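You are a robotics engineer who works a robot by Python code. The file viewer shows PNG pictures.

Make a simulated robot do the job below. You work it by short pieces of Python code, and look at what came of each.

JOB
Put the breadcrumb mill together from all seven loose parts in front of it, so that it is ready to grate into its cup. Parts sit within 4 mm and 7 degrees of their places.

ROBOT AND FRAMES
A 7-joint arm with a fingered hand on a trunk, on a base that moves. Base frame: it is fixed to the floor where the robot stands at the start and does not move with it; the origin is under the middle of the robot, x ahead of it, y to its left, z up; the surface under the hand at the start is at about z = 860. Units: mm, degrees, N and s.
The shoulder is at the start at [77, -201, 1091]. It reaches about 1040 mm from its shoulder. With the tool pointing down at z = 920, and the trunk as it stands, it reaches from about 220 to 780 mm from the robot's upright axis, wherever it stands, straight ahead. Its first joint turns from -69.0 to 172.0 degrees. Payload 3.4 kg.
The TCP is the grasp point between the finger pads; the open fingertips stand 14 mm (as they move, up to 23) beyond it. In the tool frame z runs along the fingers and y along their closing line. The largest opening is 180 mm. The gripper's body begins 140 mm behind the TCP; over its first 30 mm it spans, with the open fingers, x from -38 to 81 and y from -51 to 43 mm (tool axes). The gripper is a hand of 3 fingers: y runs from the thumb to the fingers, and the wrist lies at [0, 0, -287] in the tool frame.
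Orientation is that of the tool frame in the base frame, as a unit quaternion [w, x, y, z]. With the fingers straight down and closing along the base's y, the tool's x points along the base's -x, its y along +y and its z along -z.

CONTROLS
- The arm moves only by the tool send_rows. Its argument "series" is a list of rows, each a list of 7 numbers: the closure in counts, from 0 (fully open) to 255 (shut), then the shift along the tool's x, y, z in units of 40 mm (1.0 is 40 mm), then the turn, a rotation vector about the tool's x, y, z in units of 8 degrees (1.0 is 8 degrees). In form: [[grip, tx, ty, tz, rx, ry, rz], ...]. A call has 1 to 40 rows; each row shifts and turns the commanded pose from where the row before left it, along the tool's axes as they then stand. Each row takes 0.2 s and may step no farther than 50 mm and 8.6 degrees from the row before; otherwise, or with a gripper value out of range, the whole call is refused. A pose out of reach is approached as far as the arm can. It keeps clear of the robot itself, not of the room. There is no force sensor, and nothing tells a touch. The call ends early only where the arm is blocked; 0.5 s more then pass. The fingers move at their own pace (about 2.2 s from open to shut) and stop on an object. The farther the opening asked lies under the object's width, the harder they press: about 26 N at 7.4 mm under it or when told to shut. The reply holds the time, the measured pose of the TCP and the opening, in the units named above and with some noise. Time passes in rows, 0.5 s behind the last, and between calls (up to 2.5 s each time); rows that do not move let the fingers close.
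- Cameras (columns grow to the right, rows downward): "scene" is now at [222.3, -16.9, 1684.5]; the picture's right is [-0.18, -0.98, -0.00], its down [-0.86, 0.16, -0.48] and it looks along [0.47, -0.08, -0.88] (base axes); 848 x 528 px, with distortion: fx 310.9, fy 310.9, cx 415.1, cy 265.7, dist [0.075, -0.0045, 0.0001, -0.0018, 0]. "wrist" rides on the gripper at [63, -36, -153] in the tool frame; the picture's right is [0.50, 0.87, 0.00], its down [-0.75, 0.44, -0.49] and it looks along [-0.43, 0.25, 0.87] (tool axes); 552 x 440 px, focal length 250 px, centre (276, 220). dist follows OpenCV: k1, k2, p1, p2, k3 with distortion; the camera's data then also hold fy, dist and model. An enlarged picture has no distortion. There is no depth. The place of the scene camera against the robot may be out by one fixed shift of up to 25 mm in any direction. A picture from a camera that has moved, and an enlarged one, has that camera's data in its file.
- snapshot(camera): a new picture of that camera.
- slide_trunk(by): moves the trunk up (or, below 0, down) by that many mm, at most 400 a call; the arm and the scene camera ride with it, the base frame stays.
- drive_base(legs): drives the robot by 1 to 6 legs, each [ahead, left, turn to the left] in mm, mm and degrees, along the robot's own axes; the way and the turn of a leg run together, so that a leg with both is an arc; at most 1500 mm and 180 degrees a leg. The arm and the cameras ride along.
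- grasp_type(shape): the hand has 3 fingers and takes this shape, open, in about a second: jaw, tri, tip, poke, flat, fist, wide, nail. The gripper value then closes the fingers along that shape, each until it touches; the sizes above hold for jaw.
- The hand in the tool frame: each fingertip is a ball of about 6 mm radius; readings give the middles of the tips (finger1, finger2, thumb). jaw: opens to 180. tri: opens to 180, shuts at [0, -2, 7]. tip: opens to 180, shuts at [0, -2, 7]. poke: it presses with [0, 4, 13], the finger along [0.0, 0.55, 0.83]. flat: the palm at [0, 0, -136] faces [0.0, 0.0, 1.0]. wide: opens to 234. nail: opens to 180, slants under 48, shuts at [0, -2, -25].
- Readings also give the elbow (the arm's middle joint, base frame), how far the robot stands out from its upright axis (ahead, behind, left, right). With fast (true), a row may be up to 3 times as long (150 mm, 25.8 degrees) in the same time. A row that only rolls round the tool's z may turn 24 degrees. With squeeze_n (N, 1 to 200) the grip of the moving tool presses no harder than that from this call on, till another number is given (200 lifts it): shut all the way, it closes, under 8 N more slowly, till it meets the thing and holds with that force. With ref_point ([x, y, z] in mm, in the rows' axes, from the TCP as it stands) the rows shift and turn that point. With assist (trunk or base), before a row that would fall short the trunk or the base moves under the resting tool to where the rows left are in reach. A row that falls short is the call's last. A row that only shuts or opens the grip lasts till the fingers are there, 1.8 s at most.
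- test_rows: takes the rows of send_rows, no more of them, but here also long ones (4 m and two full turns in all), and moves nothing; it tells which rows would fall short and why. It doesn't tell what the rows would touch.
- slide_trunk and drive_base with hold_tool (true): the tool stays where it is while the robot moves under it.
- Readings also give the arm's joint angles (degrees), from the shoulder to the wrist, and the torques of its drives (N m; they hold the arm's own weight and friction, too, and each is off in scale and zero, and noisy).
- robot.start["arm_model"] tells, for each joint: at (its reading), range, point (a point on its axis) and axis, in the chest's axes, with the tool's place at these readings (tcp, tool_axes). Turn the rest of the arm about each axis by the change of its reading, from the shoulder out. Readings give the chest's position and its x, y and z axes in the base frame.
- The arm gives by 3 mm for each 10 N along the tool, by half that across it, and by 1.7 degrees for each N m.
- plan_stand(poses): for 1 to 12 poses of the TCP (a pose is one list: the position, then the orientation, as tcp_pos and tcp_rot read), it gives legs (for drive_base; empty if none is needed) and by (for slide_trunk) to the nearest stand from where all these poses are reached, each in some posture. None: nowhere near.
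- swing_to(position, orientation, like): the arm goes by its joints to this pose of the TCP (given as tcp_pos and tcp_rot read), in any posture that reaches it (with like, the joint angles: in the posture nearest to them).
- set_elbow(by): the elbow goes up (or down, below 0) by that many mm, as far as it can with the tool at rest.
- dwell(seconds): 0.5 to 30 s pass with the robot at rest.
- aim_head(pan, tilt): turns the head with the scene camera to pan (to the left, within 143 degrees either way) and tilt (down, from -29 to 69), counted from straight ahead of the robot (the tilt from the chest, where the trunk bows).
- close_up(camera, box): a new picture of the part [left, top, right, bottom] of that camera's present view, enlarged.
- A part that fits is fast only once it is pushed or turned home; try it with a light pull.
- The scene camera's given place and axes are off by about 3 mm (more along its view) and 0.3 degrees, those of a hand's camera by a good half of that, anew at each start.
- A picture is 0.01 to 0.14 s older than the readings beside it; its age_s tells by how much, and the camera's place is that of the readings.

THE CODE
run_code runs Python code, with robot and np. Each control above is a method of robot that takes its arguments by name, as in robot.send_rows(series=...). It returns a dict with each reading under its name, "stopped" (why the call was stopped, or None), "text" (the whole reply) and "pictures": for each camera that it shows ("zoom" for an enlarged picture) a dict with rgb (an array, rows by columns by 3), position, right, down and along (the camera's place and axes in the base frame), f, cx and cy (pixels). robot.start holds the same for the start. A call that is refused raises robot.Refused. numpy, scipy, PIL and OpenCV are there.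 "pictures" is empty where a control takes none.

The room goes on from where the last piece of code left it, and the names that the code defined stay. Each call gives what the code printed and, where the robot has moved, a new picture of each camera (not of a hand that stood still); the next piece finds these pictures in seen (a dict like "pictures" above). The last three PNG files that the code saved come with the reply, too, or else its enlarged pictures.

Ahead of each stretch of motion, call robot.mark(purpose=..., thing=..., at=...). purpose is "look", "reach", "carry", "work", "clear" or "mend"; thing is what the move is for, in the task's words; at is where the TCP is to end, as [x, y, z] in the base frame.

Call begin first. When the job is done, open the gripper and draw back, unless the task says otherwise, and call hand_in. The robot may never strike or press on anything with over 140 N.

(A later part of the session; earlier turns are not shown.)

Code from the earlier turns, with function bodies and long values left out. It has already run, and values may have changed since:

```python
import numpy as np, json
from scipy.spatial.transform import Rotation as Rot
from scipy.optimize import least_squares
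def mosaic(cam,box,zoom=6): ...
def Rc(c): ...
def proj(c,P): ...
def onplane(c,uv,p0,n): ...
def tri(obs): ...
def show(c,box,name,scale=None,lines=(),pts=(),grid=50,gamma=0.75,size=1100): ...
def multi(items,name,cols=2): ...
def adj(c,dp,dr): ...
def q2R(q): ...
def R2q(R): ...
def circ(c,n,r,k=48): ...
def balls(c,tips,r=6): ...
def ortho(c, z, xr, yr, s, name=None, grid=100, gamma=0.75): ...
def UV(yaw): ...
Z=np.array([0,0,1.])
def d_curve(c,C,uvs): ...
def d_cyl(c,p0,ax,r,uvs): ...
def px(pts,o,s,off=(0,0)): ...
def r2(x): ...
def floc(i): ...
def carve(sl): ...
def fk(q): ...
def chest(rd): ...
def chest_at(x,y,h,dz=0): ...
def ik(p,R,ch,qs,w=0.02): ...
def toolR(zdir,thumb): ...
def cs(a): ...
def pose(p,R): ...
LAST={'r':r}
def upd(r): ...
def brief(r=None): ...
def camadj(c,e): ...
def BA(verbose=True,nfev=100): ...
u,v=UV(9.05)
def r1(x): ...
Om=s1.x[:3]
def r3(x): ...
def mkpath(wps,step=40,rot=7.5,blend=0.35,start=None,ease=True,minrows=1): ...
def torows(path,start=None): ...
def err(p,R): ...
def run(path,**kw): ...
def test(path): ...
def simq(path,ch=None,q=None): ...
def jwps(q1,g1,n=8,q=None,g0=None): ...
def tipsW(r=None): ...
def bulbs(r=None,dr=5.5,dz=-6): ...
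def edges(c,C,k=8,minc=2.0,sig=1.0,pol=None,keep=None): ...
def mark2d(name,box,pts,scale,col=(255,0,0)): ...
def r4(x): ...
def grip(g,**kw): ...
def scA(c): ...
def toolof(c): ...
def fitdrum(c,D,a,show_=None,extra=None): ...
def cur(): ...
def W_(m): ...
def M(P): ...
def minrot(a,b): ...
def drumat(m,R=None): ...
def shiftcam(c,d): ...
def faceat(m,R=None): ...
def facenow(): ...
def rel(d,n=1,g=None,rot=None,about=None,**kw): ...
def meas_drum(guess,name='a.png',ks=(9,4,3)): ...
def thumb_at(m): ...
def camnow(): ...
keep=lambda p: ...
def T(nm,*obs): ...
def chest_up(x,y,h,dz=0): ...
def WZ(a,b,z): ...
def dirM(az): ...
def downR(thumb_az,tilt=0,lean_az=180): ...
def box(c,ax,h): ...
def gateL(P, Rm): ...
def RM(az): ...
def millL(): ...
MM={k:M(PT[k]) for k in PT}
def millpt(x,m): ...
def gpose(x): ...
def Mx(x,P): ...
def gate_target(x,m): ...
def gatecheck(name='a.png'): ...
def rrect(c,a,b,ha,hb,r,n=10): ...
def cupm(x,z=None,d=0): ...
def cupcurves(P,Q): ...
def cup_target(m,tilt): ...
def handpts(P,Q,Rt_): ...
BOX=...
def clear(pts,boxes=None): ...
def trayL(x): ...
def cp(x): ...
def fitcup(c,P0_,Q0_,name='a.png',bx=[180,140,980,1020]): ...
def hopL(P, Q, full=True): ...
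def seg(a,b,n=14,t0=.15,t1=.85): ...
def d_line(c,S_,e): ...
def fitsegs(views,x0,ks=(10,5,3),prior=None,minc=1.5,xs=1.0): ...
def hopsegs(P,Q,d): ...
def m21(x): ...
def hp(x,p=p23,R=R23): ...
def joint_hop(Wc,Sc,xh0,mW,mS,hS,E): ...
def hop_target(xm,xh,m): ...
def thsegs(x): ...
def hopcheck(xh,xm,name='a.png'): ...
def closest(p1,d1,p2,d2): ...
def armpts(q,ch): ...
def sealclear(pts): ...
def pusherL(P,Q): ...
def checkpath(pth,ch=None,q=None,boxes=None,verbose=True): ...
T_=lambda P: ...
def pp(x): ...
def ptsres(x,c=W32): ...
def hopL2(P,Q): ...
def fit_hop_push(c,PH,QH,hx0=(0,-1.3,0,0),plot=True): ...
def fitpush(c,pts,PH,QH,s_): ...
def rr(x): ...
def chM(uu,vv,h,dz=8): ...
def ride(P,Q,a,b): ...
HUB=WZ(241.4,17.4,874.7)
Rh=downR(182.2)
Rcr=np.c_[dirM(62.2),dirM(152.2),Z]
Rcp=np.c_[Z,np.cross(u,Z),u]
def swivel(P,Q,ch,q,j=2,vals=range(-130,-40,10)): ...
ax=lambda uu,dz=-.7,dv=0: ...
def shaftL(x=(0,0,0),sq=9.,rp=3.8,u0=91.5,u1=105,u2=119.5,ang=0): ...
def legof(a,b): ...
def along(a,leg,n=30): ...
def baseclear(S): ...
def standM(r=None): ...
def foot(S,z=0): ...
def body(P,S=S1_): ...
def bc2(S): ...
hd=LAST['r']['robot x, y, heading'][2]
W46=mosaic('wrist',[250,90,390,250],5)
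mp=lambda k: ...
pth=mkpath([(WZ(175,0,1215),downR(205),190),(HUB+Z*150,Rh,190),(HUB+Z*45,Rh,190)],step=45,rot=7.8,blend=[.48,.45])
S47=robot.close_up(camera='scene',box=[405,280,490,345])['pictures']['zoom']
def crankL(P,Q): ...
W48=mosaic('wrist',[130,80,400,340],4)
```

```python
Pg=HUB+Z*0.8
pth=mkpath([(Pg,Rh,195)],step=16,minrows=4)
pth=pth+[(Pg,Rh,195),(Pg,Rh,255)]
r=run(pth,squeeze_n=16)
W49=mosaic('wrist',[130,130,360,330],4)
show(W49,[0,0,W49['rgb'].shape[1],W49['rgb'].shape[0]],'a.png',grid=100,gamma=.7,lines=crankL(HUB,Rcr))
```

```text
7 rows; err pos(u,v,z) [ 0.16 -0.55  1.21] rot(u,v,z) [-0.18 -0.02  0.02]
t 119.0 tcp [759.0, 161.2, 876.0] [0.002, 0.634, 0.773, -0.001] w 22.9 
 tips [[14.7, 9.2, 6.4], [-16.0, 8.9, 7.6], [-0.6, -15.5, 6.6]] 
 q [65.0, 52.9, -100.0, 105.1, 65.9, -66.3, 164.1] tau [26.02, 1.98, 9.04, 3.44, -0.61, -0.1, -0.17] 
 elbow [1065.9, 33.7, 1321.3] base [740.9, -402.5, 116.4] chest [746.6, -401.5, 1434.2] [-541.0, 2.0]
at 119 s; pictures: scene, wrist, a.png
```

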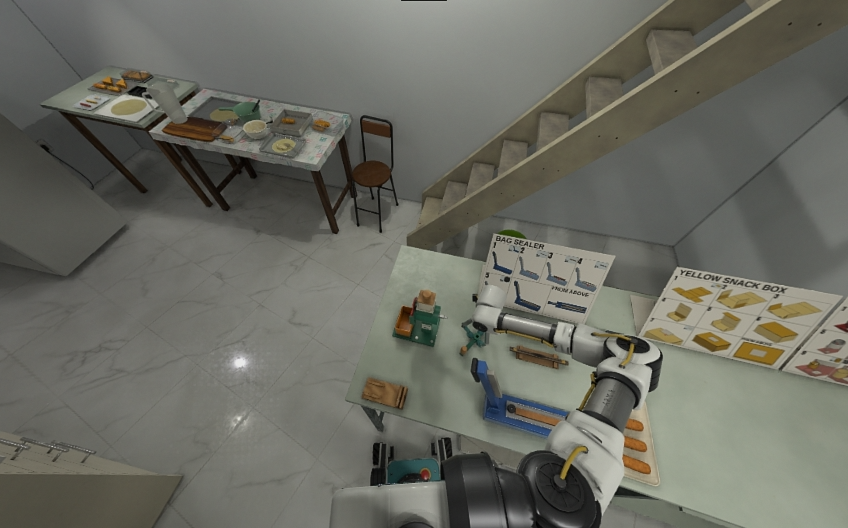

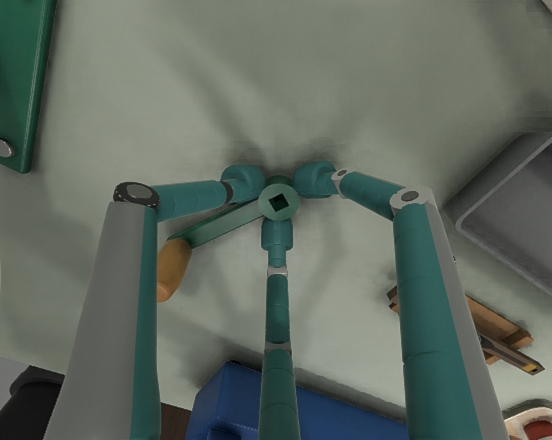

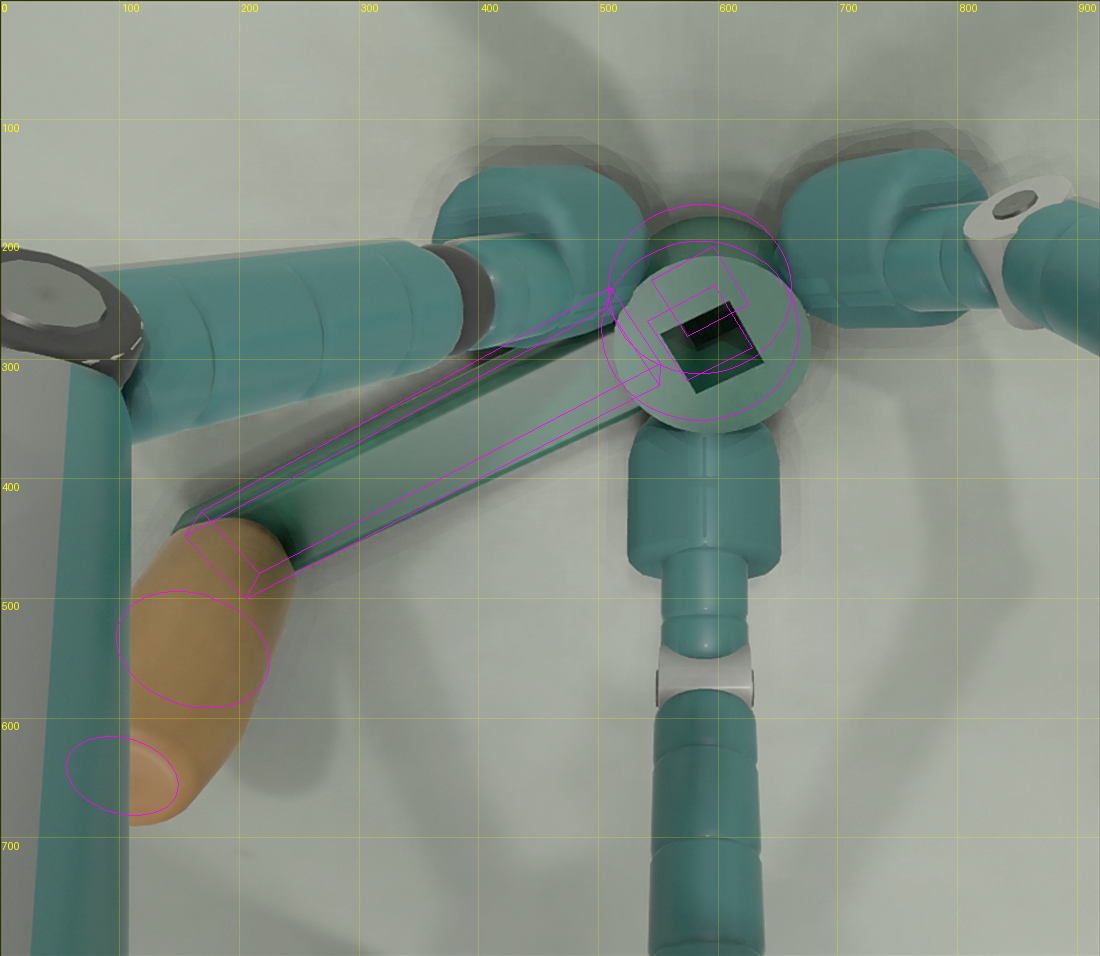

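```python
p,R=cur()
robot.mark(purpose='carry',thing='crank',at=[float(a) for a in WZ(106,0,1009.5)])
pth=[(p+Z*dz,R,255) for dz in(4,13,30,55,82,105,120,126)]
r=run(pth)
W50=mosaic('wrist',[130,130,360,330],4)
p2,R2=toolof(W50)
def csegs(P,Q):
    L=lambda a,b,z:P+Q@[a,b,z];h=5.45
    return [seg(L(h,h,0),L(-h,h,0),n=8),seg(L(-h,h,0),L(-h,-h,0),n=8),seg(L(-h,-h,0),L(h,-h,0),n=8),seg(L(h,-h,0),L(h,h,0),n=8)]
show(W50,[0,0,W50['rgb'].shape[1],W50['rgb'].shape[0]],'a.png',grid=100,gamma=.7)
show(W49,[0,0,W49['rgb'].shape[1],W49['rgb'].shape[0]],'b.png',grid=100,gamma=.7)
```

```text
8 rows; err pos(u,v,z) [ 2.4  -0.99  0.64] rot(u,v,z) [ 0.05  0.   -0.05]
t 121.2 tcp [761.4, 161.3, 1002.4] [0.002, 0.634, 0.773, 0.0] w 22.9 
 tips [[14.7, 9.2, 6.4], [-16.0, 8.9, 7.6], [-0.6, -15.5, 6.6]] 
 q [75.4, 59.0, -94.7, 116.6, 75.2, -78.3, 164.8] tau [26.77, 0.65, 10.67, 1.61, -0.46, -0.19, -0.17] 
 elbow [1095.7, 35.3, 1371.0] base [740.9, -402.5, 116.4] chest [746.2, -400.1, 1432.1] [-541.0, 2.0]
at 121 s; pictures: scene, wrist, a.png, b.png
```

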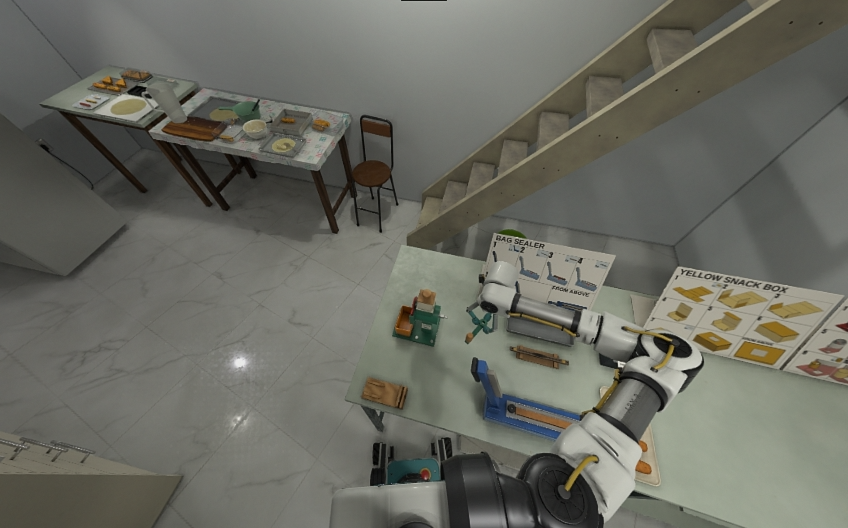

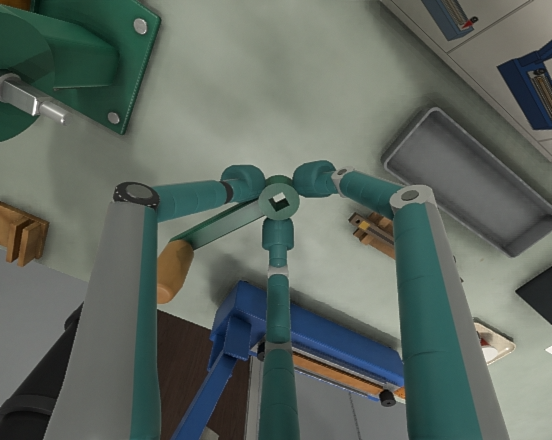

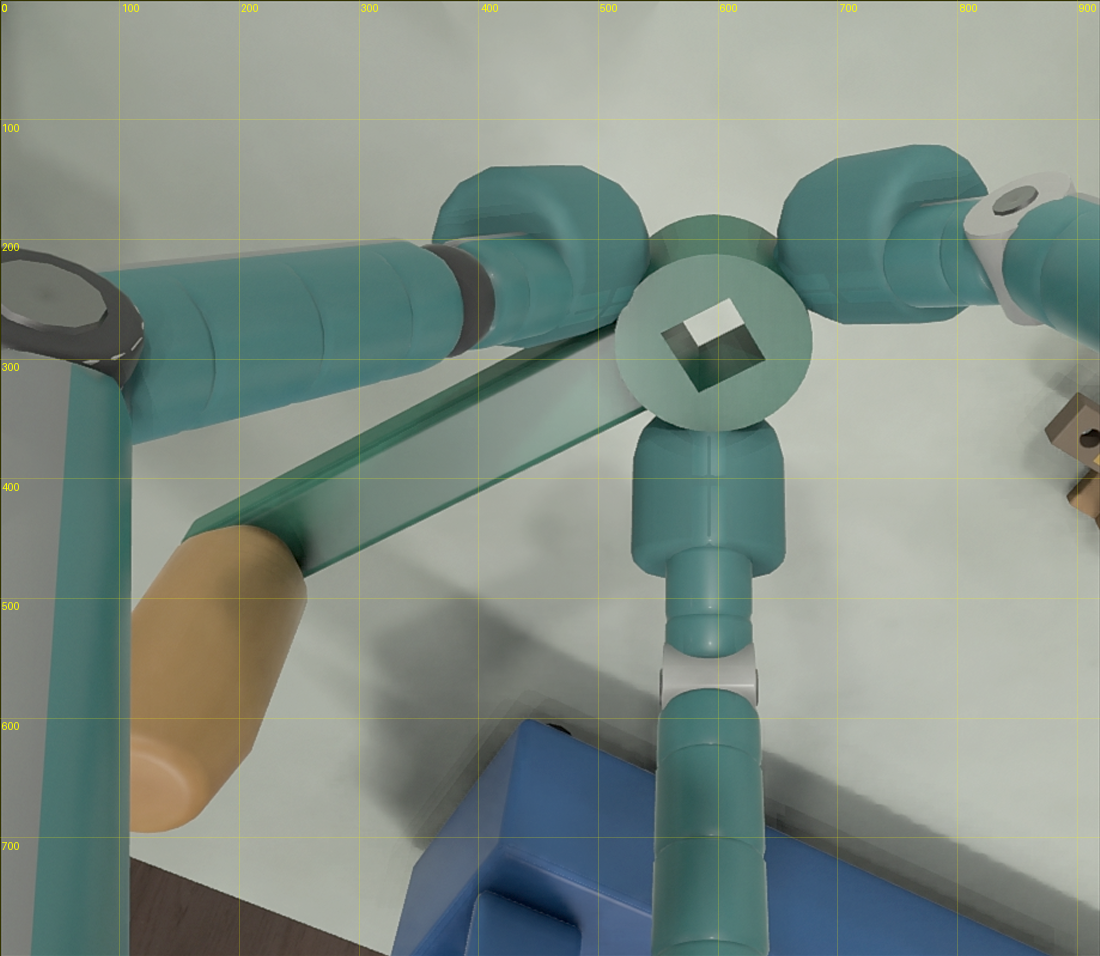

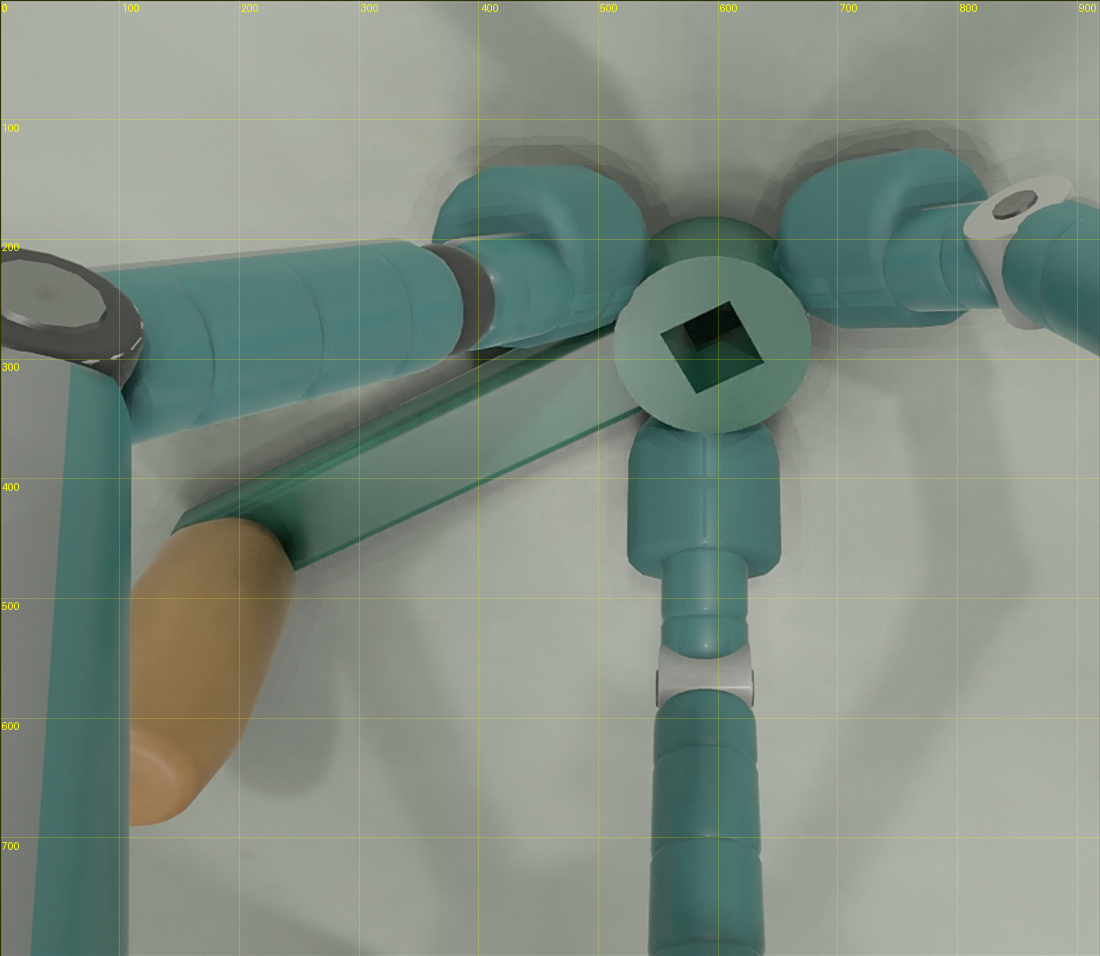

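```python
W51=mosaic('wrist',[0,60,92,133],6)
show(W51,[0,0,552,440],'a.png',grid=50,gamma=.7)
show(W51,[0,0,552,440],'b.png',grid=0,gamma=.7,lines=shaftL(sq=10,rp=4,u0=92.5,u1=106,u2=119.5))
print(M(W51['position']))
W52=mosaic('wrist',[150,160,320,310],6);print(W52['rgb'].shape)
show(W52,[0,0,1020,900],'c.png',grid=100,gamma=.7)
```

```text
[205.36  77.5  146.05]
(900, 1020, 3)
at 121 s; pictures: a.png, b.png, c.png
```

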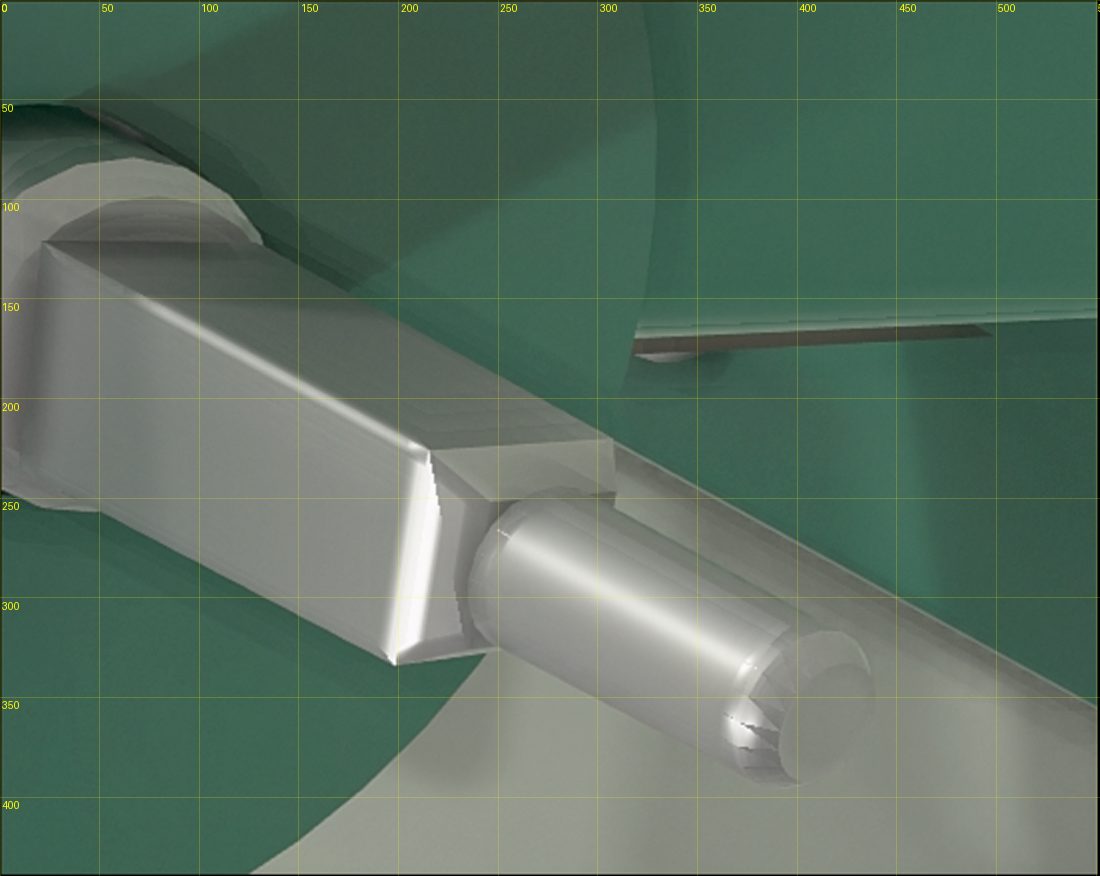

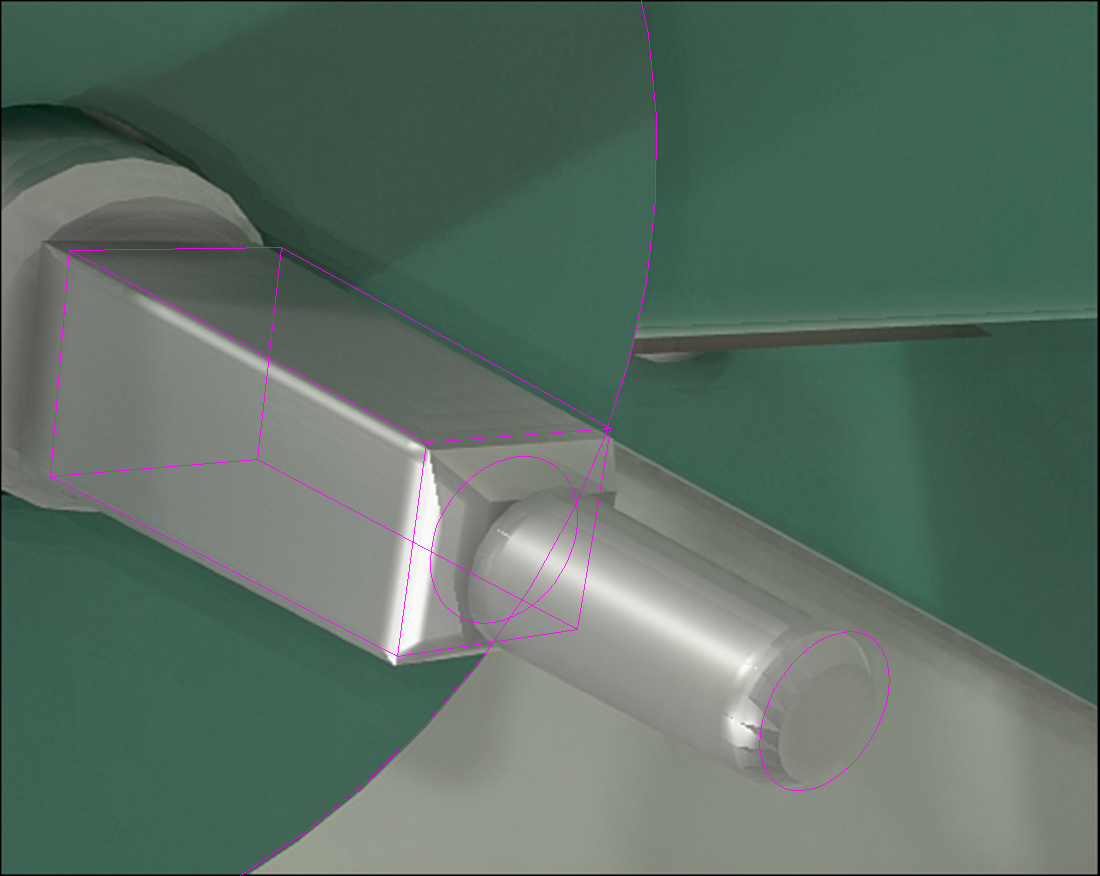

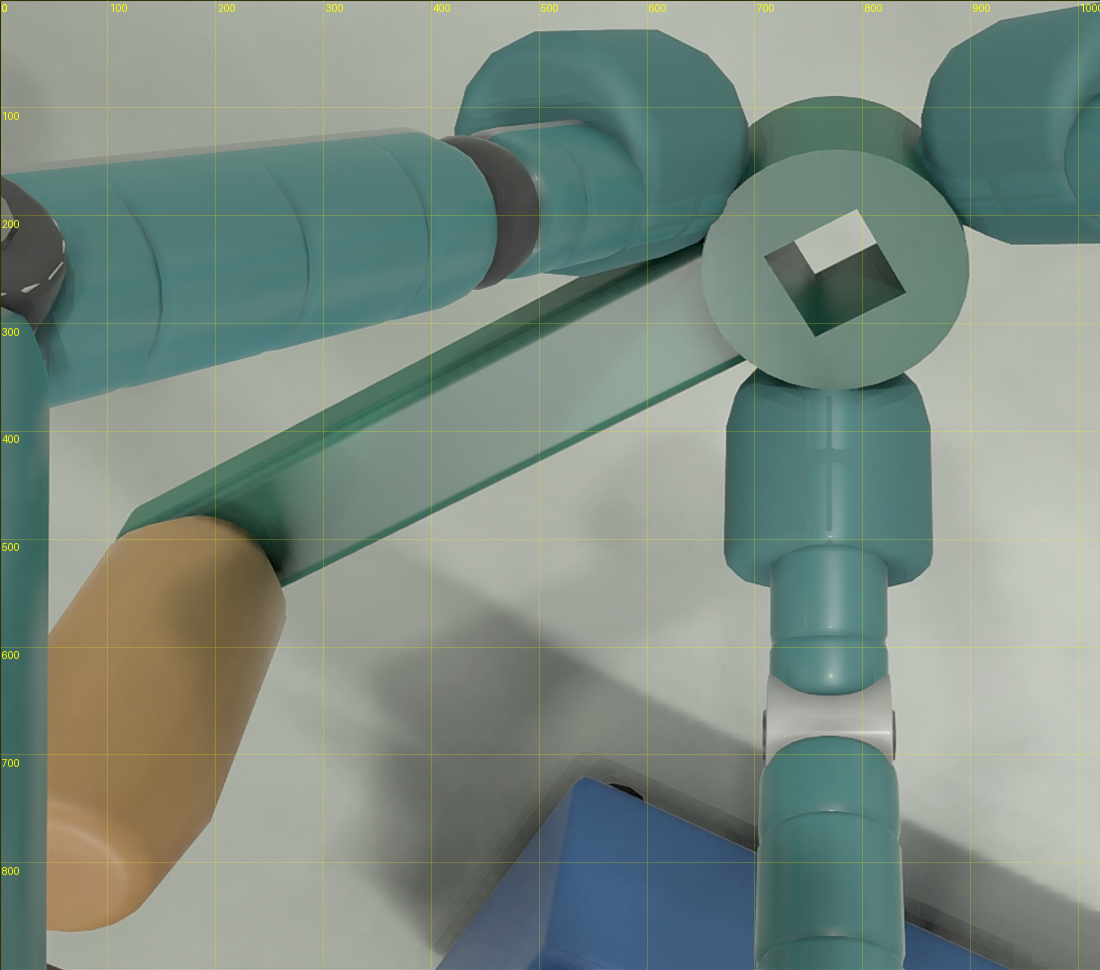

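```python
def crankres(c,P,Q,d,pts,s_):
    hh,Le,w,t=d;L=lambda a,b,z:P+Q@[a,b,z];g=lambda k:np.array(pts[k],float)/s_;h=5.44;o=[]
    o.append((proj(c,[L(-h,h,0),L(h,h,0),L(h,-h,0),L(-h,-h,0)])-g('hole')).ravel())
    if 'in' in pts:o.append(proj(c,L(-h,-h,-hh))[0]-g('in'))
    if 'top' in pts:o.append(d_curve(c,circ(P,Q[:,2],14,96),g('top')))
    if 'bot' in pts:o.append(d_curve(c,circ(L(0,0,-hh),Q[:,2],14,96),g('bot')))
    if 'end' in pts:o.append((proj(c,L(-Le,w,-hh))[0]-g('end'))*.7)
    if 'near' in pts:o.append(d_line(c,np.array([L(-Le,w,-hh),L(0,w,-hh)]),g('near')))
    if 'far' in pts:o.append(d_line(c,np.array([L(-Le,-w,t-hh),L(0,-w,t-hh)]),g('far')))
    return np.concatenate(o)
p49=dict(hole=[(660,333),(730,300),(765,362),(696,394)],top=[(614,344),(712,256),(811,342),(712,433)],bot=[(712,216),(665,229),(760,230)],end=(186,511),near=[(186,511),(470,373)],far=[(297,571),(640,408)])
p52=dict(hole=[(764,256),(857,209),(907,292),(815,337)],top=[(702,270),(835,150),(969,268),(835,390)],bot=[(835,96),(770,112),(900,115)],end=(137,508),near=[(137,508),(582,274)],far=[(283,587),(745,358)]);p52['in']=(815,274)
p2,R2=toolof(W52)
def poses(x):
    a=HUB+x[:3],Rot.from_rotvec(Z*np.radians(x[3])).as_matrix()@Rcr
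    b=HUB+Z*126+x[4:7],Rot.from_rotvec(np.radians(x[7:10])).as_matrix()@Rcr
    return a,b
def rr(x):
    a,b=poses(x);return np.r_[crankres(W49,*a,x[10:],p49,1100/920),crankres(W52,*b,x[10:],p52,1100/1020),(x[10:]-[15.2,94,7.3,7.5])/[.5,10,.5,1]]
s=least_squares(rr,np.r_[np.zeros(10),15.2,94,7.3,7.5]);print(s.x.round(2),s.fun.round(1));CD=s.x[10:]
(_,_),(Pc,Qc)=poses(s.x);PH=R2.T@(Pc-p2);QH=R2.T@Qc;print(PH,np.degrees(Rot.from_matrix(Rcr.T@Qc).as_rotvec()))
SH0=ax(0,-.7)
Rp=Rcp@QH.T
def crankTCP(uface): return ax(uface+15.2)-Rp@PH
chN=chest(LAST['r']);qn=np.array(LAST['r']['joint angles'])
def swingsim(qa,qb,ch,n=12,held=None):
    for t in np.linspace(0,1,n+1):
        q=qa+(qb-qa)*t;a,b,_=fk(q);P=ch[0]+ch[1]@a;Q=ch[1]@b;hp_=handpts(P,Q,17);ap=armpts(q,ch)
        hz=held(P,Q) if held else None
        print(np.r_[M(P)[:2],P[2]].round(),q.round(),clear(hp_)[:2],clear(ap)[:2],sealclear(hp_),sealclear(ap),hz)
def heldcr(P,Q):
    o=np.array([np.r_[P+Q@(PH+QH@np.array(a)),12] for a in[(0,0,-7),(-45,0,-11),(-88,0,-11),(-86,0,15),(-86,0,35)]]);return clear(o)[:2],round(o[:,2].min()-12-859.5)
BOX['pin']=((88,120),(-6,6),(1003,1016))
for q3 in(-110,-125):
    qb,e,_=ik(crankTCP(150),Rp,chN,np.array([55,58,q3,85,32,62,82.]));print(qb,e);swingsim(qn,qb,chN,held=heldcr)
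```

```text
[ 2.27  0.25  1.83 -2.23  4.75 -0.21  2.26  0.42  0.63 -0.81 15.2  95.56  7.59  7.38] [ 0.3  0.2 -0.6  0.  -0.9  0.3  0.4 -0.2 -0.3 -1.  -0.4 -0.5  0.7 -0.2 -0.5  0.7 -0.  -0.4  1.4  0.5 -1.7  0.5  0.5 -0.6  0.5 -1.3  0.3  0.5 -0.3
  0.2 -0.3 -0.1 -0.7 -0.2  0.2  0.3  0.7 -1.2 -0.3  0.3 -0.2 -0.5  0.5  0.3  0.   0.2  0.6 -0.1]
[0.51 2.13 0.39] [ 0.73 -0.19 -0.81]
[  52.32   59.94 -113.19   79.99   29.63   64.07   81.03] 0.0010204903137060262
[ 243.   15. 1005.] [ 75.  59. -95. 117.  75. -78. 165.] (70.1, 'pin') (169.0, 'knob') (148, 78) (99, 18) ((87.8, 'pin'), 121)
[216.  44. 983.] [ 73.  59. -96. 114.  71. -66. 158.] (53.3, 'pin') (160.7, 'knob') (154, 78) (103, 18) ((60.9, 'pin'), 98)
[194.  73. 967.] [ 72.  59. -98. 110.  68. -55. 151.] (52.0, 'pin') (158.3, 'knob') (161, 78) (110, 18) ((48.2, 'pin'), 78)
[175.  98. 957.] [ 70.  59. -99. 107.  64. -43. 144.] (56.7, 'pin') (159.1, 'pusher') (167, 78) (116, 18) ((48.0, 'pin'), 61)
[160. 119. 952.] [  68.   59. -101.  104.   60.  -31.  137.] (59.5, 'pin') (150.1, 'sign') (169, 78) (119, 18) ((59.0, 'pin'), 47)
[148. 134. 952.] [  66.   59. -102.  101.   56.  -19.  130.] (61.2, 'pin') (146.1, 'sign') (172, 78) (121, 18) ((67.5, 'column'), 37)
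[140. 140. 955.] [  64.   59. -104.   98.   52.   -7.  123.] (60.6, 'pin') (146.9, 'sign') (173, 78) (122, 18) ((72.5, 'column'), 29)
[134. 137. 961.] [  62.   60. -105.   95.   49.    5.  116.] (58.1, 'pin') (149.9, 'sign') (173, 78) (123, 18) ((75.8, 'column'), 25)
[131. 126. 969.] [  60.   60. -107.   92.   45.   17.  109.] (53.7, 'barrel') (128.4, 'strip') (172, 78) (122, 18) ((75.4, 'column'), 24)
[132. 105. 977.] [  58.   60. -109.   89.   41.   28.  102.] (48.6, 'barrel') (104.5, 'strip') (171, 78) (122, 18) ((68.6, 'barrel'), 26)
[138.  76. 987.] [  56.   60. -110.   86.   37.   40.   95.] (37.1, 'pin') (82.8, 'strip') (163, 79) (123, 18) ((50.3, 'barrel'), 31)
[149.  40. 997.] [  54.   60. -112.   83.   33.   52.   88.] (21.2, 'pin') (63.8, 'strip') (133, 79) (124, 18) ((30.5, 'pin'), 39)
[ 166.   -2. 1008.] [  52.   60. -113.   80.   30.   64.   81.] (35.0, 'pin') (48.7, 'strip') (108, 79) (127, 18) ((26.2, 'pin'), 50)
[  57.44   59.15 -120.88   80.78   34.01   65.27   78.24] 0.0008977866678445662
[ 243.   15. 1005.] [ 75.  59. -95. 117.  75. -78. 165.] (70.1, 'pin') (169.0, 'knob') (148, 78) (99, 18) ((87.8, 'pin'), 121)
[216.  42. 982.] [ 74.  59. -97. 114.  72. -66. 158.] (52.0, 'pin') (160.2, 'knob') (153, 78) (102, 18) ((62.5, 'pin'), 97)
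[193.  68. 964.] [ 72.  59. -99. 111.  68. -54. 150.] (48.0, 'pin') (157.4, 'knob') (160, 78) (109, 18) ((49.9, 'pin'), 76)
[174.  92. 953.] [  71.   59. -101.  108.   65.  -42.  143.] (50.4, 'pin') (157.9, 'pusher') (165, 78) (114, 18) ((50.1, 'pin'), 58)
[159. 111. 947.] [  69.   59. -103.  105.   61.  -30.  136.] (51.9, 'pin') (151.7, 'sign') (167, 78) (116, 18) ((60.1, 'pin'), 43)
[147. 124. 946.] [  68.   59. -106.  102.   58.  -18.  129.] (53.2, 'pin') (148.3, 'sign') (169, 78) (118, 18) ((63.5, 'column'), 31)
[138. 130. 948.] [  66.   59. -108.   99.   55.   -7.  122.] (53.1, 'pin') (149.4, 'sign') (170, 78) (119, 18) ((66.7, 'column'), 23)
[132. 128. 954.] [  65.   59. -110.   96.   51.    5.  114.] (51.5, 'pin') (152.5, 'sign') (170, 78) (119, 18) ((69.4, 'column'), 18)
[130. 117. 961.] [  63.   59. -112.   93.   48.   17.  107.] (47.9, 'barrel') (128.0, 'strip') (169, 78) (119, 18) ((69.4, 'column'), 17)
[131.  98. 971.] [  62.   59. -114.   90.   44.   29.  100.] (44.5, 'barrel') (104.9, 'strip') (168, 78) (119, 18) ((65.0, 'barrel'), 20)
[137.  70. 982.] [  60.   59. -117.   87.   41.   41.   93.] (35.8, 'barrel') (84.1, 'strip') (160, 79) (120, 18) ((45.8, 'barrel'), 26)
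[148.  37. 994.] [  59.   59. -119.   84.   37.   53.   85.] (21.1, 'pin') (66.2, 'strip') (132, 79) (123, 18) ((28.1, 'pin'), 36)
[ 166.   -2. 1008.] [  57.   59. -121.   81.   34.   65.   78.] (35.0, 'pin') (51.9, 'strip') (108, 79) (127, 18) ((26.2, 'pin'), 50)
at 121 s; pictures: none, as the robot has not moved
```

```python
def wristpath(qa,qb,ch,posfun,n,ts=None):
    """wrist joints and swivel run evenly; the other three keep the TCP on posfun(t)"""
    out=[];q=qa.copy()
    for t in (ts if ts is not None else np.linspace(0,1,n+1)[1:]):
        qt=qa+(qb-qa)*t
        def r(x):
            qq=qt.copy();qq[[0,1,3]]=x;return ch[0]+ch[1]@fk(qq)[0]-posfun(t)
        s=least_squares(r,q[[0,1,3]]);q=qt.copy();q[[0,1,3]]=s.x;out.append((posfun(t),ch[1]@fk(q)[1],q.copy()))
    return out
p,R=cur();Pe=crankTCP(128)
qa,_,_=ik(p,R,chN,qn)
qb,e,_=ik(Pe,Rp,chN,np.array([58,58,-118,80,35,62,80.]));print(qa,qb,e)
Pm=WZ(225,8,1035)
bez=lambda t:(1-t)**2*p+2*t*(1-t)*Pm+t*t*Pe
for n in(17,):
    w=np.ones(n);w[0]=.5;w[-1]=.35;w[-2]=.7
    wp=wristpath(qa,qb,chN,lambda t:bez(t**1.3),n,np.cumsum(w)/w.sum())
    pth=[(a,b,255) for a,b,_ in wp]
    rows=np.array(torows(pth,(p,R)));print((np.linalg.norm(rows[:,4:],axis=1)*8).round(1),(np.linalg.norm(rows[:,1:4],axis=1)*40).round(1))
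    checkpath(pth);print([heldcr(a,b) for a,b,_ in pth]);print(wp[-1][2])
```

```text
[ 75.33  58.94 -94.72 116.15  75.46 -78.25 164.46] [  56.51   58.01 -118.6    81.92   33.98   62.47   78.13] 0.0003698660021995825
[ 4.6  9.   8.5  8.3  8.1  8.   8.   8.2  8.4  8.6  9.   9.4  9.8 10.3 10.7  7.8  4. ] [ 0.9  2.7  3.3  3.8  4.2  4.6  5.1  5.7  6.4  7.2  8.   9.  10.1 11.2 12.4  9.5  5. ]
[ 244.   16. 1004.] [ 74.  62. -94. 118.  74. -74. 162.] 0.0 (80.7, 'pin') 182.4 (144, 78) (94, 18)
[ 242.   15. 1006.] [ 73.  67. -94. 122.  71. -66. 156.] 0.0 (83.8, 'pin') 208.8 (136, 78) (86, 18)
[ 240.   14. 1009.] [ 70.  72. -94. 124.  69. -57. 150.] 0.0 (86.8, 'pin') 232.4 (133, 78) (85, 18)
[ 237.   14. 1011.] [ 68.  75. -95. 126.  66. -48. 144.] 0.0 (89.4, 'pin') 247.4 (133, 78) (87, 18)
[ 234.   13. 1014.] [ 66.  79. -96. 127.  64. -39. 139.] 0.0 (91.0, 'pin') 254.3 (134, 75) (92, 18)
[ 230.   12. 1016.] [ 64.  81. -97. 127.  61. -29. 133.] 0.0 (89.1, 'pin') 243.4 (129, 75) (91, 18)
[ 225.   11. 1018.] [ 62.  82. -98. 126.  59. -20. 127.] 0.0 (85.3, 'pin') 224.3 (125, 75) (93, 18)
[ 220.   10. 1019.] [  60.   83. -100.  125.   57.  -11.  121.] 0.0 (80.8, 'pin') 204.3 (121, 75) (96, 18)
[ 214.    8. 1020.] [  61.   83. -105.  123.   57.   -2.  113.] 0.0 (75.5, 'pin') 184.3 (119, 75) (97, 18)
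[ 207.    7. 1020.] [  62.   81. -109.  119.   50.    8.  112.] 0.0 (69.3, 'pin') 156.7 (116, 75) (99, 18)
[ 199.    6. 1020.] [  60.   79. -110.  116.   47.   17.  106.] 0.0 (62.1, 'pin') 131.6 (115, 75) (99, 18)
[ 190.    4. 1019.] [  58.   77. -111.  111.   44.   26.  101.] 0.0 (54.1, 'pin') 106.3 (111, 79) (99, 18)
[ 180.    3. 1018.] [  56.   73. -112.  105.   41.   35.   96.] 0.0 (45.0, 'pin') 82.6 (104, 79) (98, 18)
[ 169.    2. 1015.] [  54.   69. -112.   99.   38.   43.   91.] 0.0 (35.1, 'pin') 64.3 (99, 79) (99, 18)
[ 157.    0. 1012.] [  53.   64. -112.   91.   34.   52.   86.] 0.0 (24.1, 'pin') 57.9 (99, 79) (103, 18)
[ 148.   -1. 1009.] [  52.   61. -112.   85.   31.   58.   82.] 0.0 (15.8, 'pin') 61.3 (101, 79) (109, 18)
[ 144.   -2. 1008.] [  52.   59. -112.   81.   30.   61.   81.] 0.0 (11.2, 'pin') 49.1 (104, 79) (114, 18)
[((91.3, 'pin'), 121), ((95.4, 'pin'), 122), ((95.2, 'pin'), 121), ((94.4, 'pin'), 120), ((92.8, 'pin'), 117), ((90.4, 'pin'), 113), ((87.2, 'pin'), 109), ((83.0, 'pin'), 103), ((77.2, 'pin'), 96), ((69.6, 'pin'), 89), ((61.1, 'pin'), 82), ((51.7, 'pin'), 74), ((41.4, 'pin'), 67), ((30.2, 'pin'), 60), ((18.0, 'pin'), 55), ((8.9, 'pin'), 51), ((4.2, 'pin'), 50)]
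[  56.51   58.01 -118.6    81.92   33.98   62.47   78.13]
at 121 s; pictures: none, as the robot has not moved
```

```python
Pe=crankTCP(130);qb,e,_=ik(Pe,Rp,chN,np.array([58,58,-120,80,35,62,80.]))
bez=lambda t:(1-t)**2*p+2*t*(1-t)*Pm+t*t*Pe
ts=np.linspace(0,1,81);fine=wristpath(qa,qb,chN,lambda t:bez(t**1.3),0,ts)
ang=np.r_[0,np.cumsum([Rot.from_matrix(a[1].T@b[1]).magnitude() for a,b in zip(fine[:-1],fine[1:])])]
n=20;w=np.ones(n);w[0]=.5;w[-1]=.35;w[-2]=.7
wp=wristpath(qa,qb,chN,lambda t:bez(t**1.3),n,np.interp(np.cumsum(w)/w.sum()*ang[-1],ang,ts))
pth=[(a,b,255) for a,b,_ in wp];pth[-1]=(Pe,Rp,255)
rows=np.array(torows(pth));print((np.linalg.norm(rows[:,4:],axis=1)*8).round(1))
t_=robot.test_rows(series=rows.tolist())['text'];print(t_)
assert 'every row is in reach' in t_ and np.linalg.norm(rows[:,4:],axis=1).max()*8<8.55
robot.mark(purpose='carry',thing='crank',at=[float(a) for a in Pe])
r=run(pth)
W53=mosaic('wrist',[200,90,360,250],6)
p2,R2=toolof(W53)
show(W53,[0,0,960,960],'a.png',grid=100,gamma=.7)
SHL=lambda x=(0,0,0):shaftL(x,sq=10,rp=4,u0=91.7,u1=106,u2=119.5)
show(W53,[0,0,960,960],'b.png',grid=0,gamma=.7,lines=SHL()+[(l,(0,255,255,255)) for l in crankL(p2+R2@PH,R2@QH)])
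S53=robot.close_up(camera='scene',box=[405,280,490,345])['pictures']['zoom'];S53['head']=hd
show(S53,[200,100,700,500],'c.png',grid=50,gamma=.7)
```

```text
[3.8 7.6 7.6 7.6 7.6 7.6 7.6 7.6 7.6 7.6 7.6 7.6 7.6 7.6 7.6 7.6 7.6 7.6 5.3 2.7]
every row is in reach
fingertips at the last pose, as now bent (base frame): [[658.0, 128.0, 1025.0], [656.0, 144.0, 998.0], [660.0, 114.0, 999.0]]
20 rows; err pos(u,v,z) [-1.08 -0.72 -1.51] rot(u,v,z) [-0.08  0.09  0.02]
t 125.5 tcp [666.8, 129.4, 1008.3] [0.692, 0.236, -0.668, -0.137] w 22.9 
 tips [[14.7, 9.2, 6.4], [-15.2, 9.2, 7.5], [-0.6, -15.5, 6.6]] 
 q [59.4, 57.5, -123.1, 82.6, 36.7, 63.3, 76.1] tau [21.17, 4.96, 7.11, 1.34, -0.01, 0.65, -0.1] 
 elbow [1105.0, 7.9, 1297.9] base [740.9, -402.5, 116.4] chest [747.6, -401.3, 1434.3] [-541.0, 2.0]
at 126 s; pictures: scene, wrist, a.png, b.png, c.png
```

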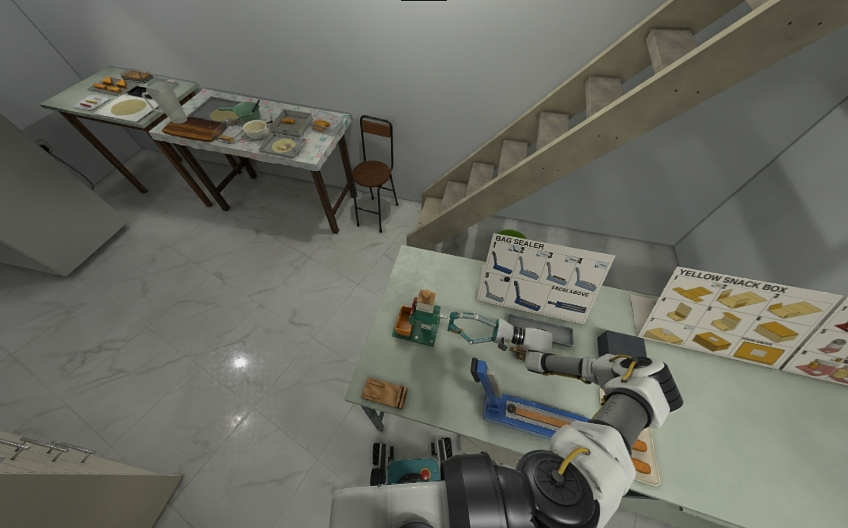

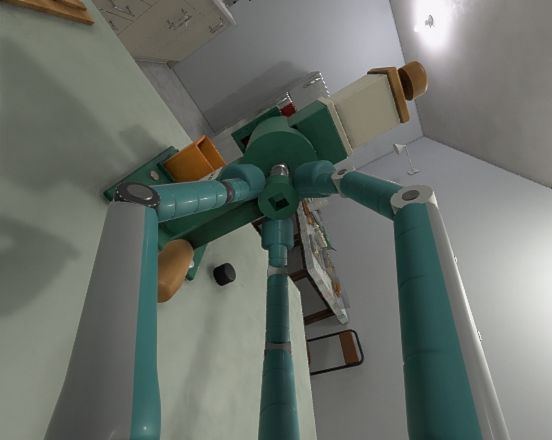

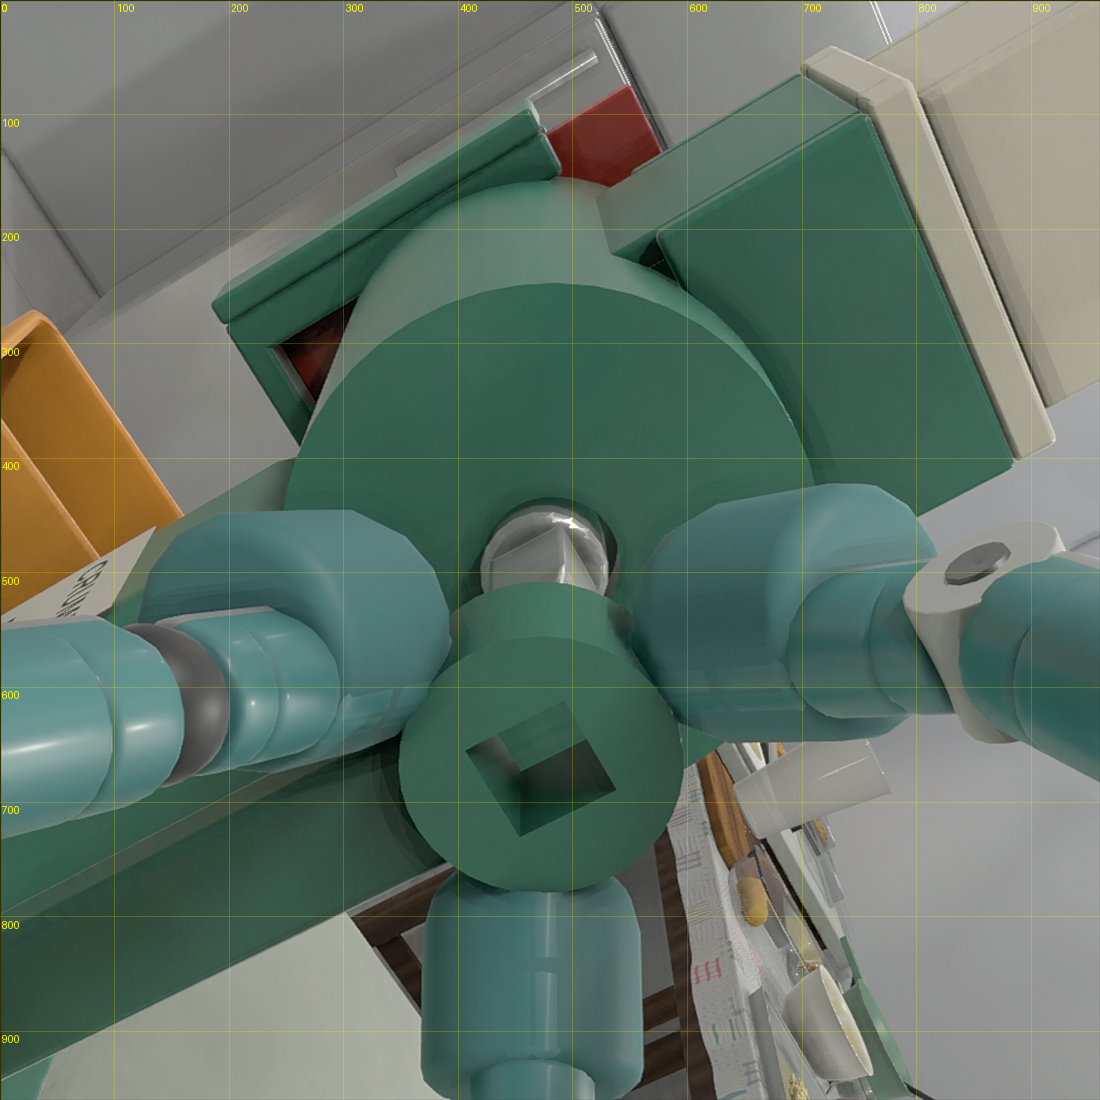

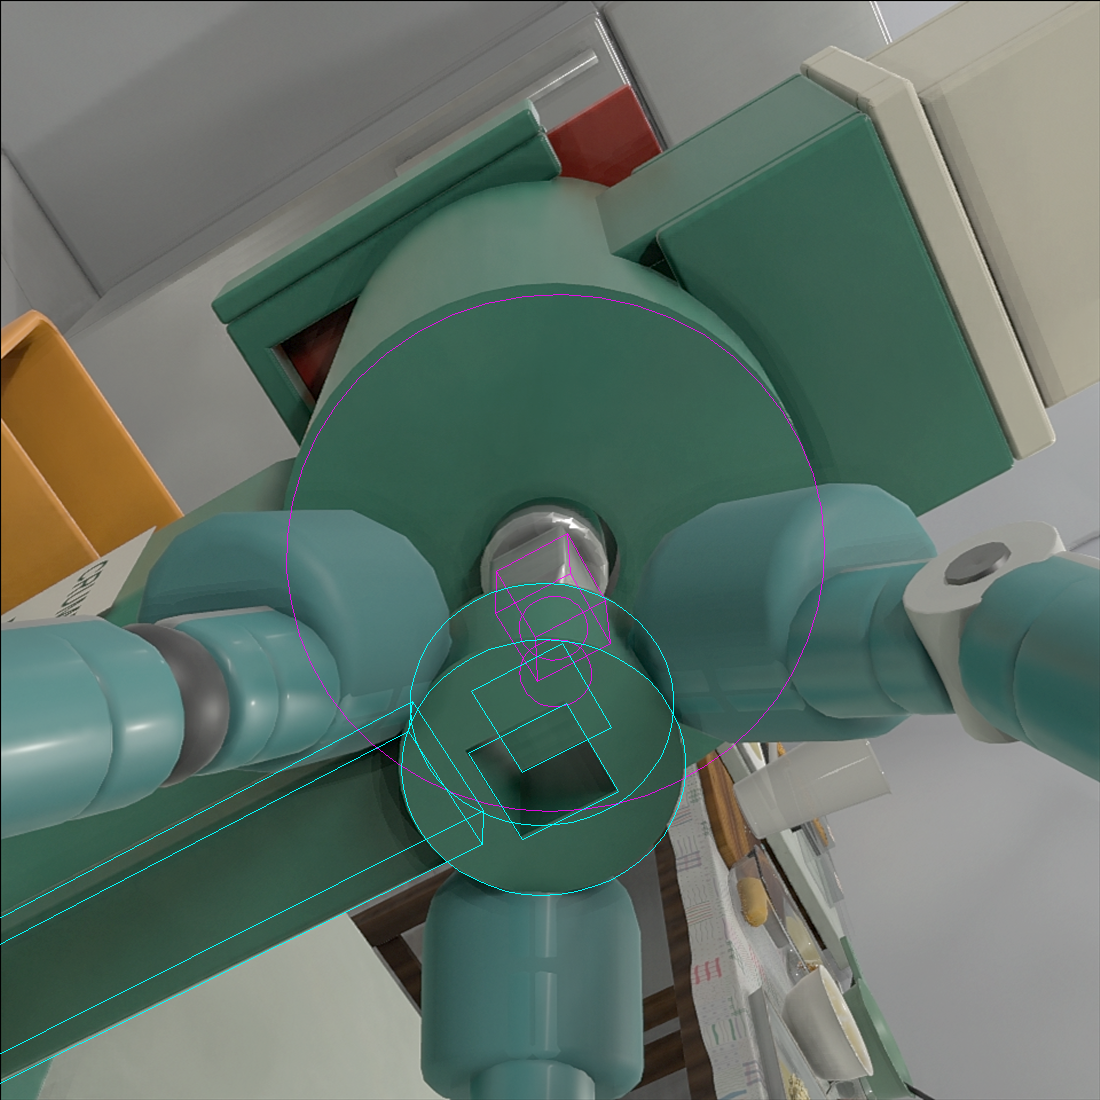

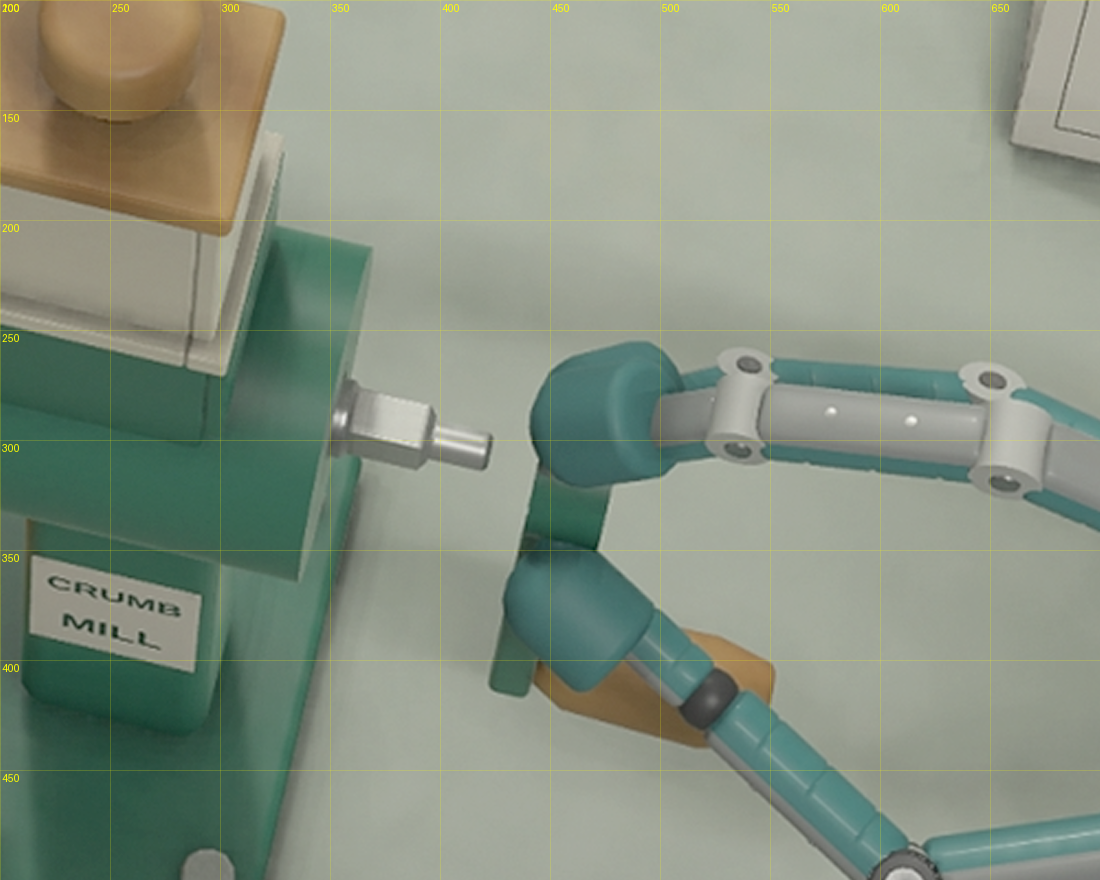

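```python
def fitmill(c,x0=(0,0,0),pu=3.):
    """offset (u,v,z) of the mill in a wrist picture from the barrel's rear rim and mouth rim"""
    x=np.array(x0,float)
    def arcs(x):
        t=np.radians(np.linspace(-50,80,40));O=lambda uu:ax(uu+x[0],x[2],x[1])
        d=c['position']-O(88);d-=u*(d@u);d/=np.linalg.norm(d);e=np.cross(u,d)
        t=np.radians(np.linspace(-72,72,48));t2=np.radians(np.linspace(-30,5,8))
        return [O(88)+34*(np.outer(np.cos(t),d)+np.outer(np.sin(t),e))]
    for k in(14,6,3):
        E=[edges(c,A,k=k,minc=1.0) for A in arcs(x)]
        s=least_squares(lambda y:np.concatenate([d_curve(c,circ(ax(88+y[0],y[2],y[1]),u,34,120),E[0]),[y[0]/pu]]),x,loss='cauchy',f_scale=1);x=s.x
    return x,E,s.fun
xm,E,f=fitmill(W53);print(xm.round(2),np.abs(f).mean().round(2),len(f))
s_=1100/960
p53=dict(hole=[(465,751),(565,701),(616,790),(520,837)],top=[(399,765),(541,637),(683,765),(541,892)],bot=[(541,582)]);p53['in']=(520,771)
def fitcr(c,pts,s_):
    p2,R2=toolof(c);f=lambda x:(p2+R2@PH+x[:3],Rot.from_rotvec(np.radians(x[3:])).as_matrix()@R2@QH)
    s=least_squares(lambda x:np.r_[crankres(c,*f(x),CD,pts,s_),x[:3]/.7,x[3:]/.7],np.zeros(6));print('crank',s.x.round(2),np.abs(s.fun).max().round(1));return f(s.x)
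Pc,Qc=fitcr(W53,p53,s_)
rear=Pc-Qc[:,2]*15.2
for nm,q,loc in[('sq',(562,527),(91.7,-5,5)),('sq2',(492,563),(91.7,-5,-5))]:
    P_=onplane(W53,np.array(q)/s_,ax(91.7+xm[0]),u);print(nm,(M(P_)-[0,xm[1],xm[2]]).round(2))
print('rear face - pin tip',(RM(0).T@(rear-ax(119.5+xm[0],-.7+xm[2],xm[1]))).round(2),'rot',np.degrees(Rot.from_matrix(Qc@Rcp.T).as_rotvec())@RM(0))
show(W53,[250,220,750,820],'a.png',grid=0,gamma=.7,lines=SHL(xm)+[(l,(0,255,255,255)) for l in crankL(Pc,Qc)])
cs=scA(S53);tip=np.array([488,452])/2.2+[200,100];cs=shiftcam(cs,tip-proj(cs,ax(119.5+xm[0],-.7+xm[2],xm[1]))[0])
show(cs,[300,180,580,460],'b.png',grid=0,gamma=.7,lines=SHL(xm)+[(l,(0,255,255,255)) for l in crankL(Pc,Qc)])
```

```text
[ 0.77 -1.56  0.12] 0.33 48
crank [-0.12 -0.31 -0.13 -0.24 -0.14 -0.28] 1.1
sq [92.47 -4.68  4.07]
sq2 [92.47 -4.9  -5.66]
rear face - pin tip [ 8.49  0.62 -1.77] rot [-0.33 -0.01 -0.27]
at 126 s; pictures: a.png, b.png
```

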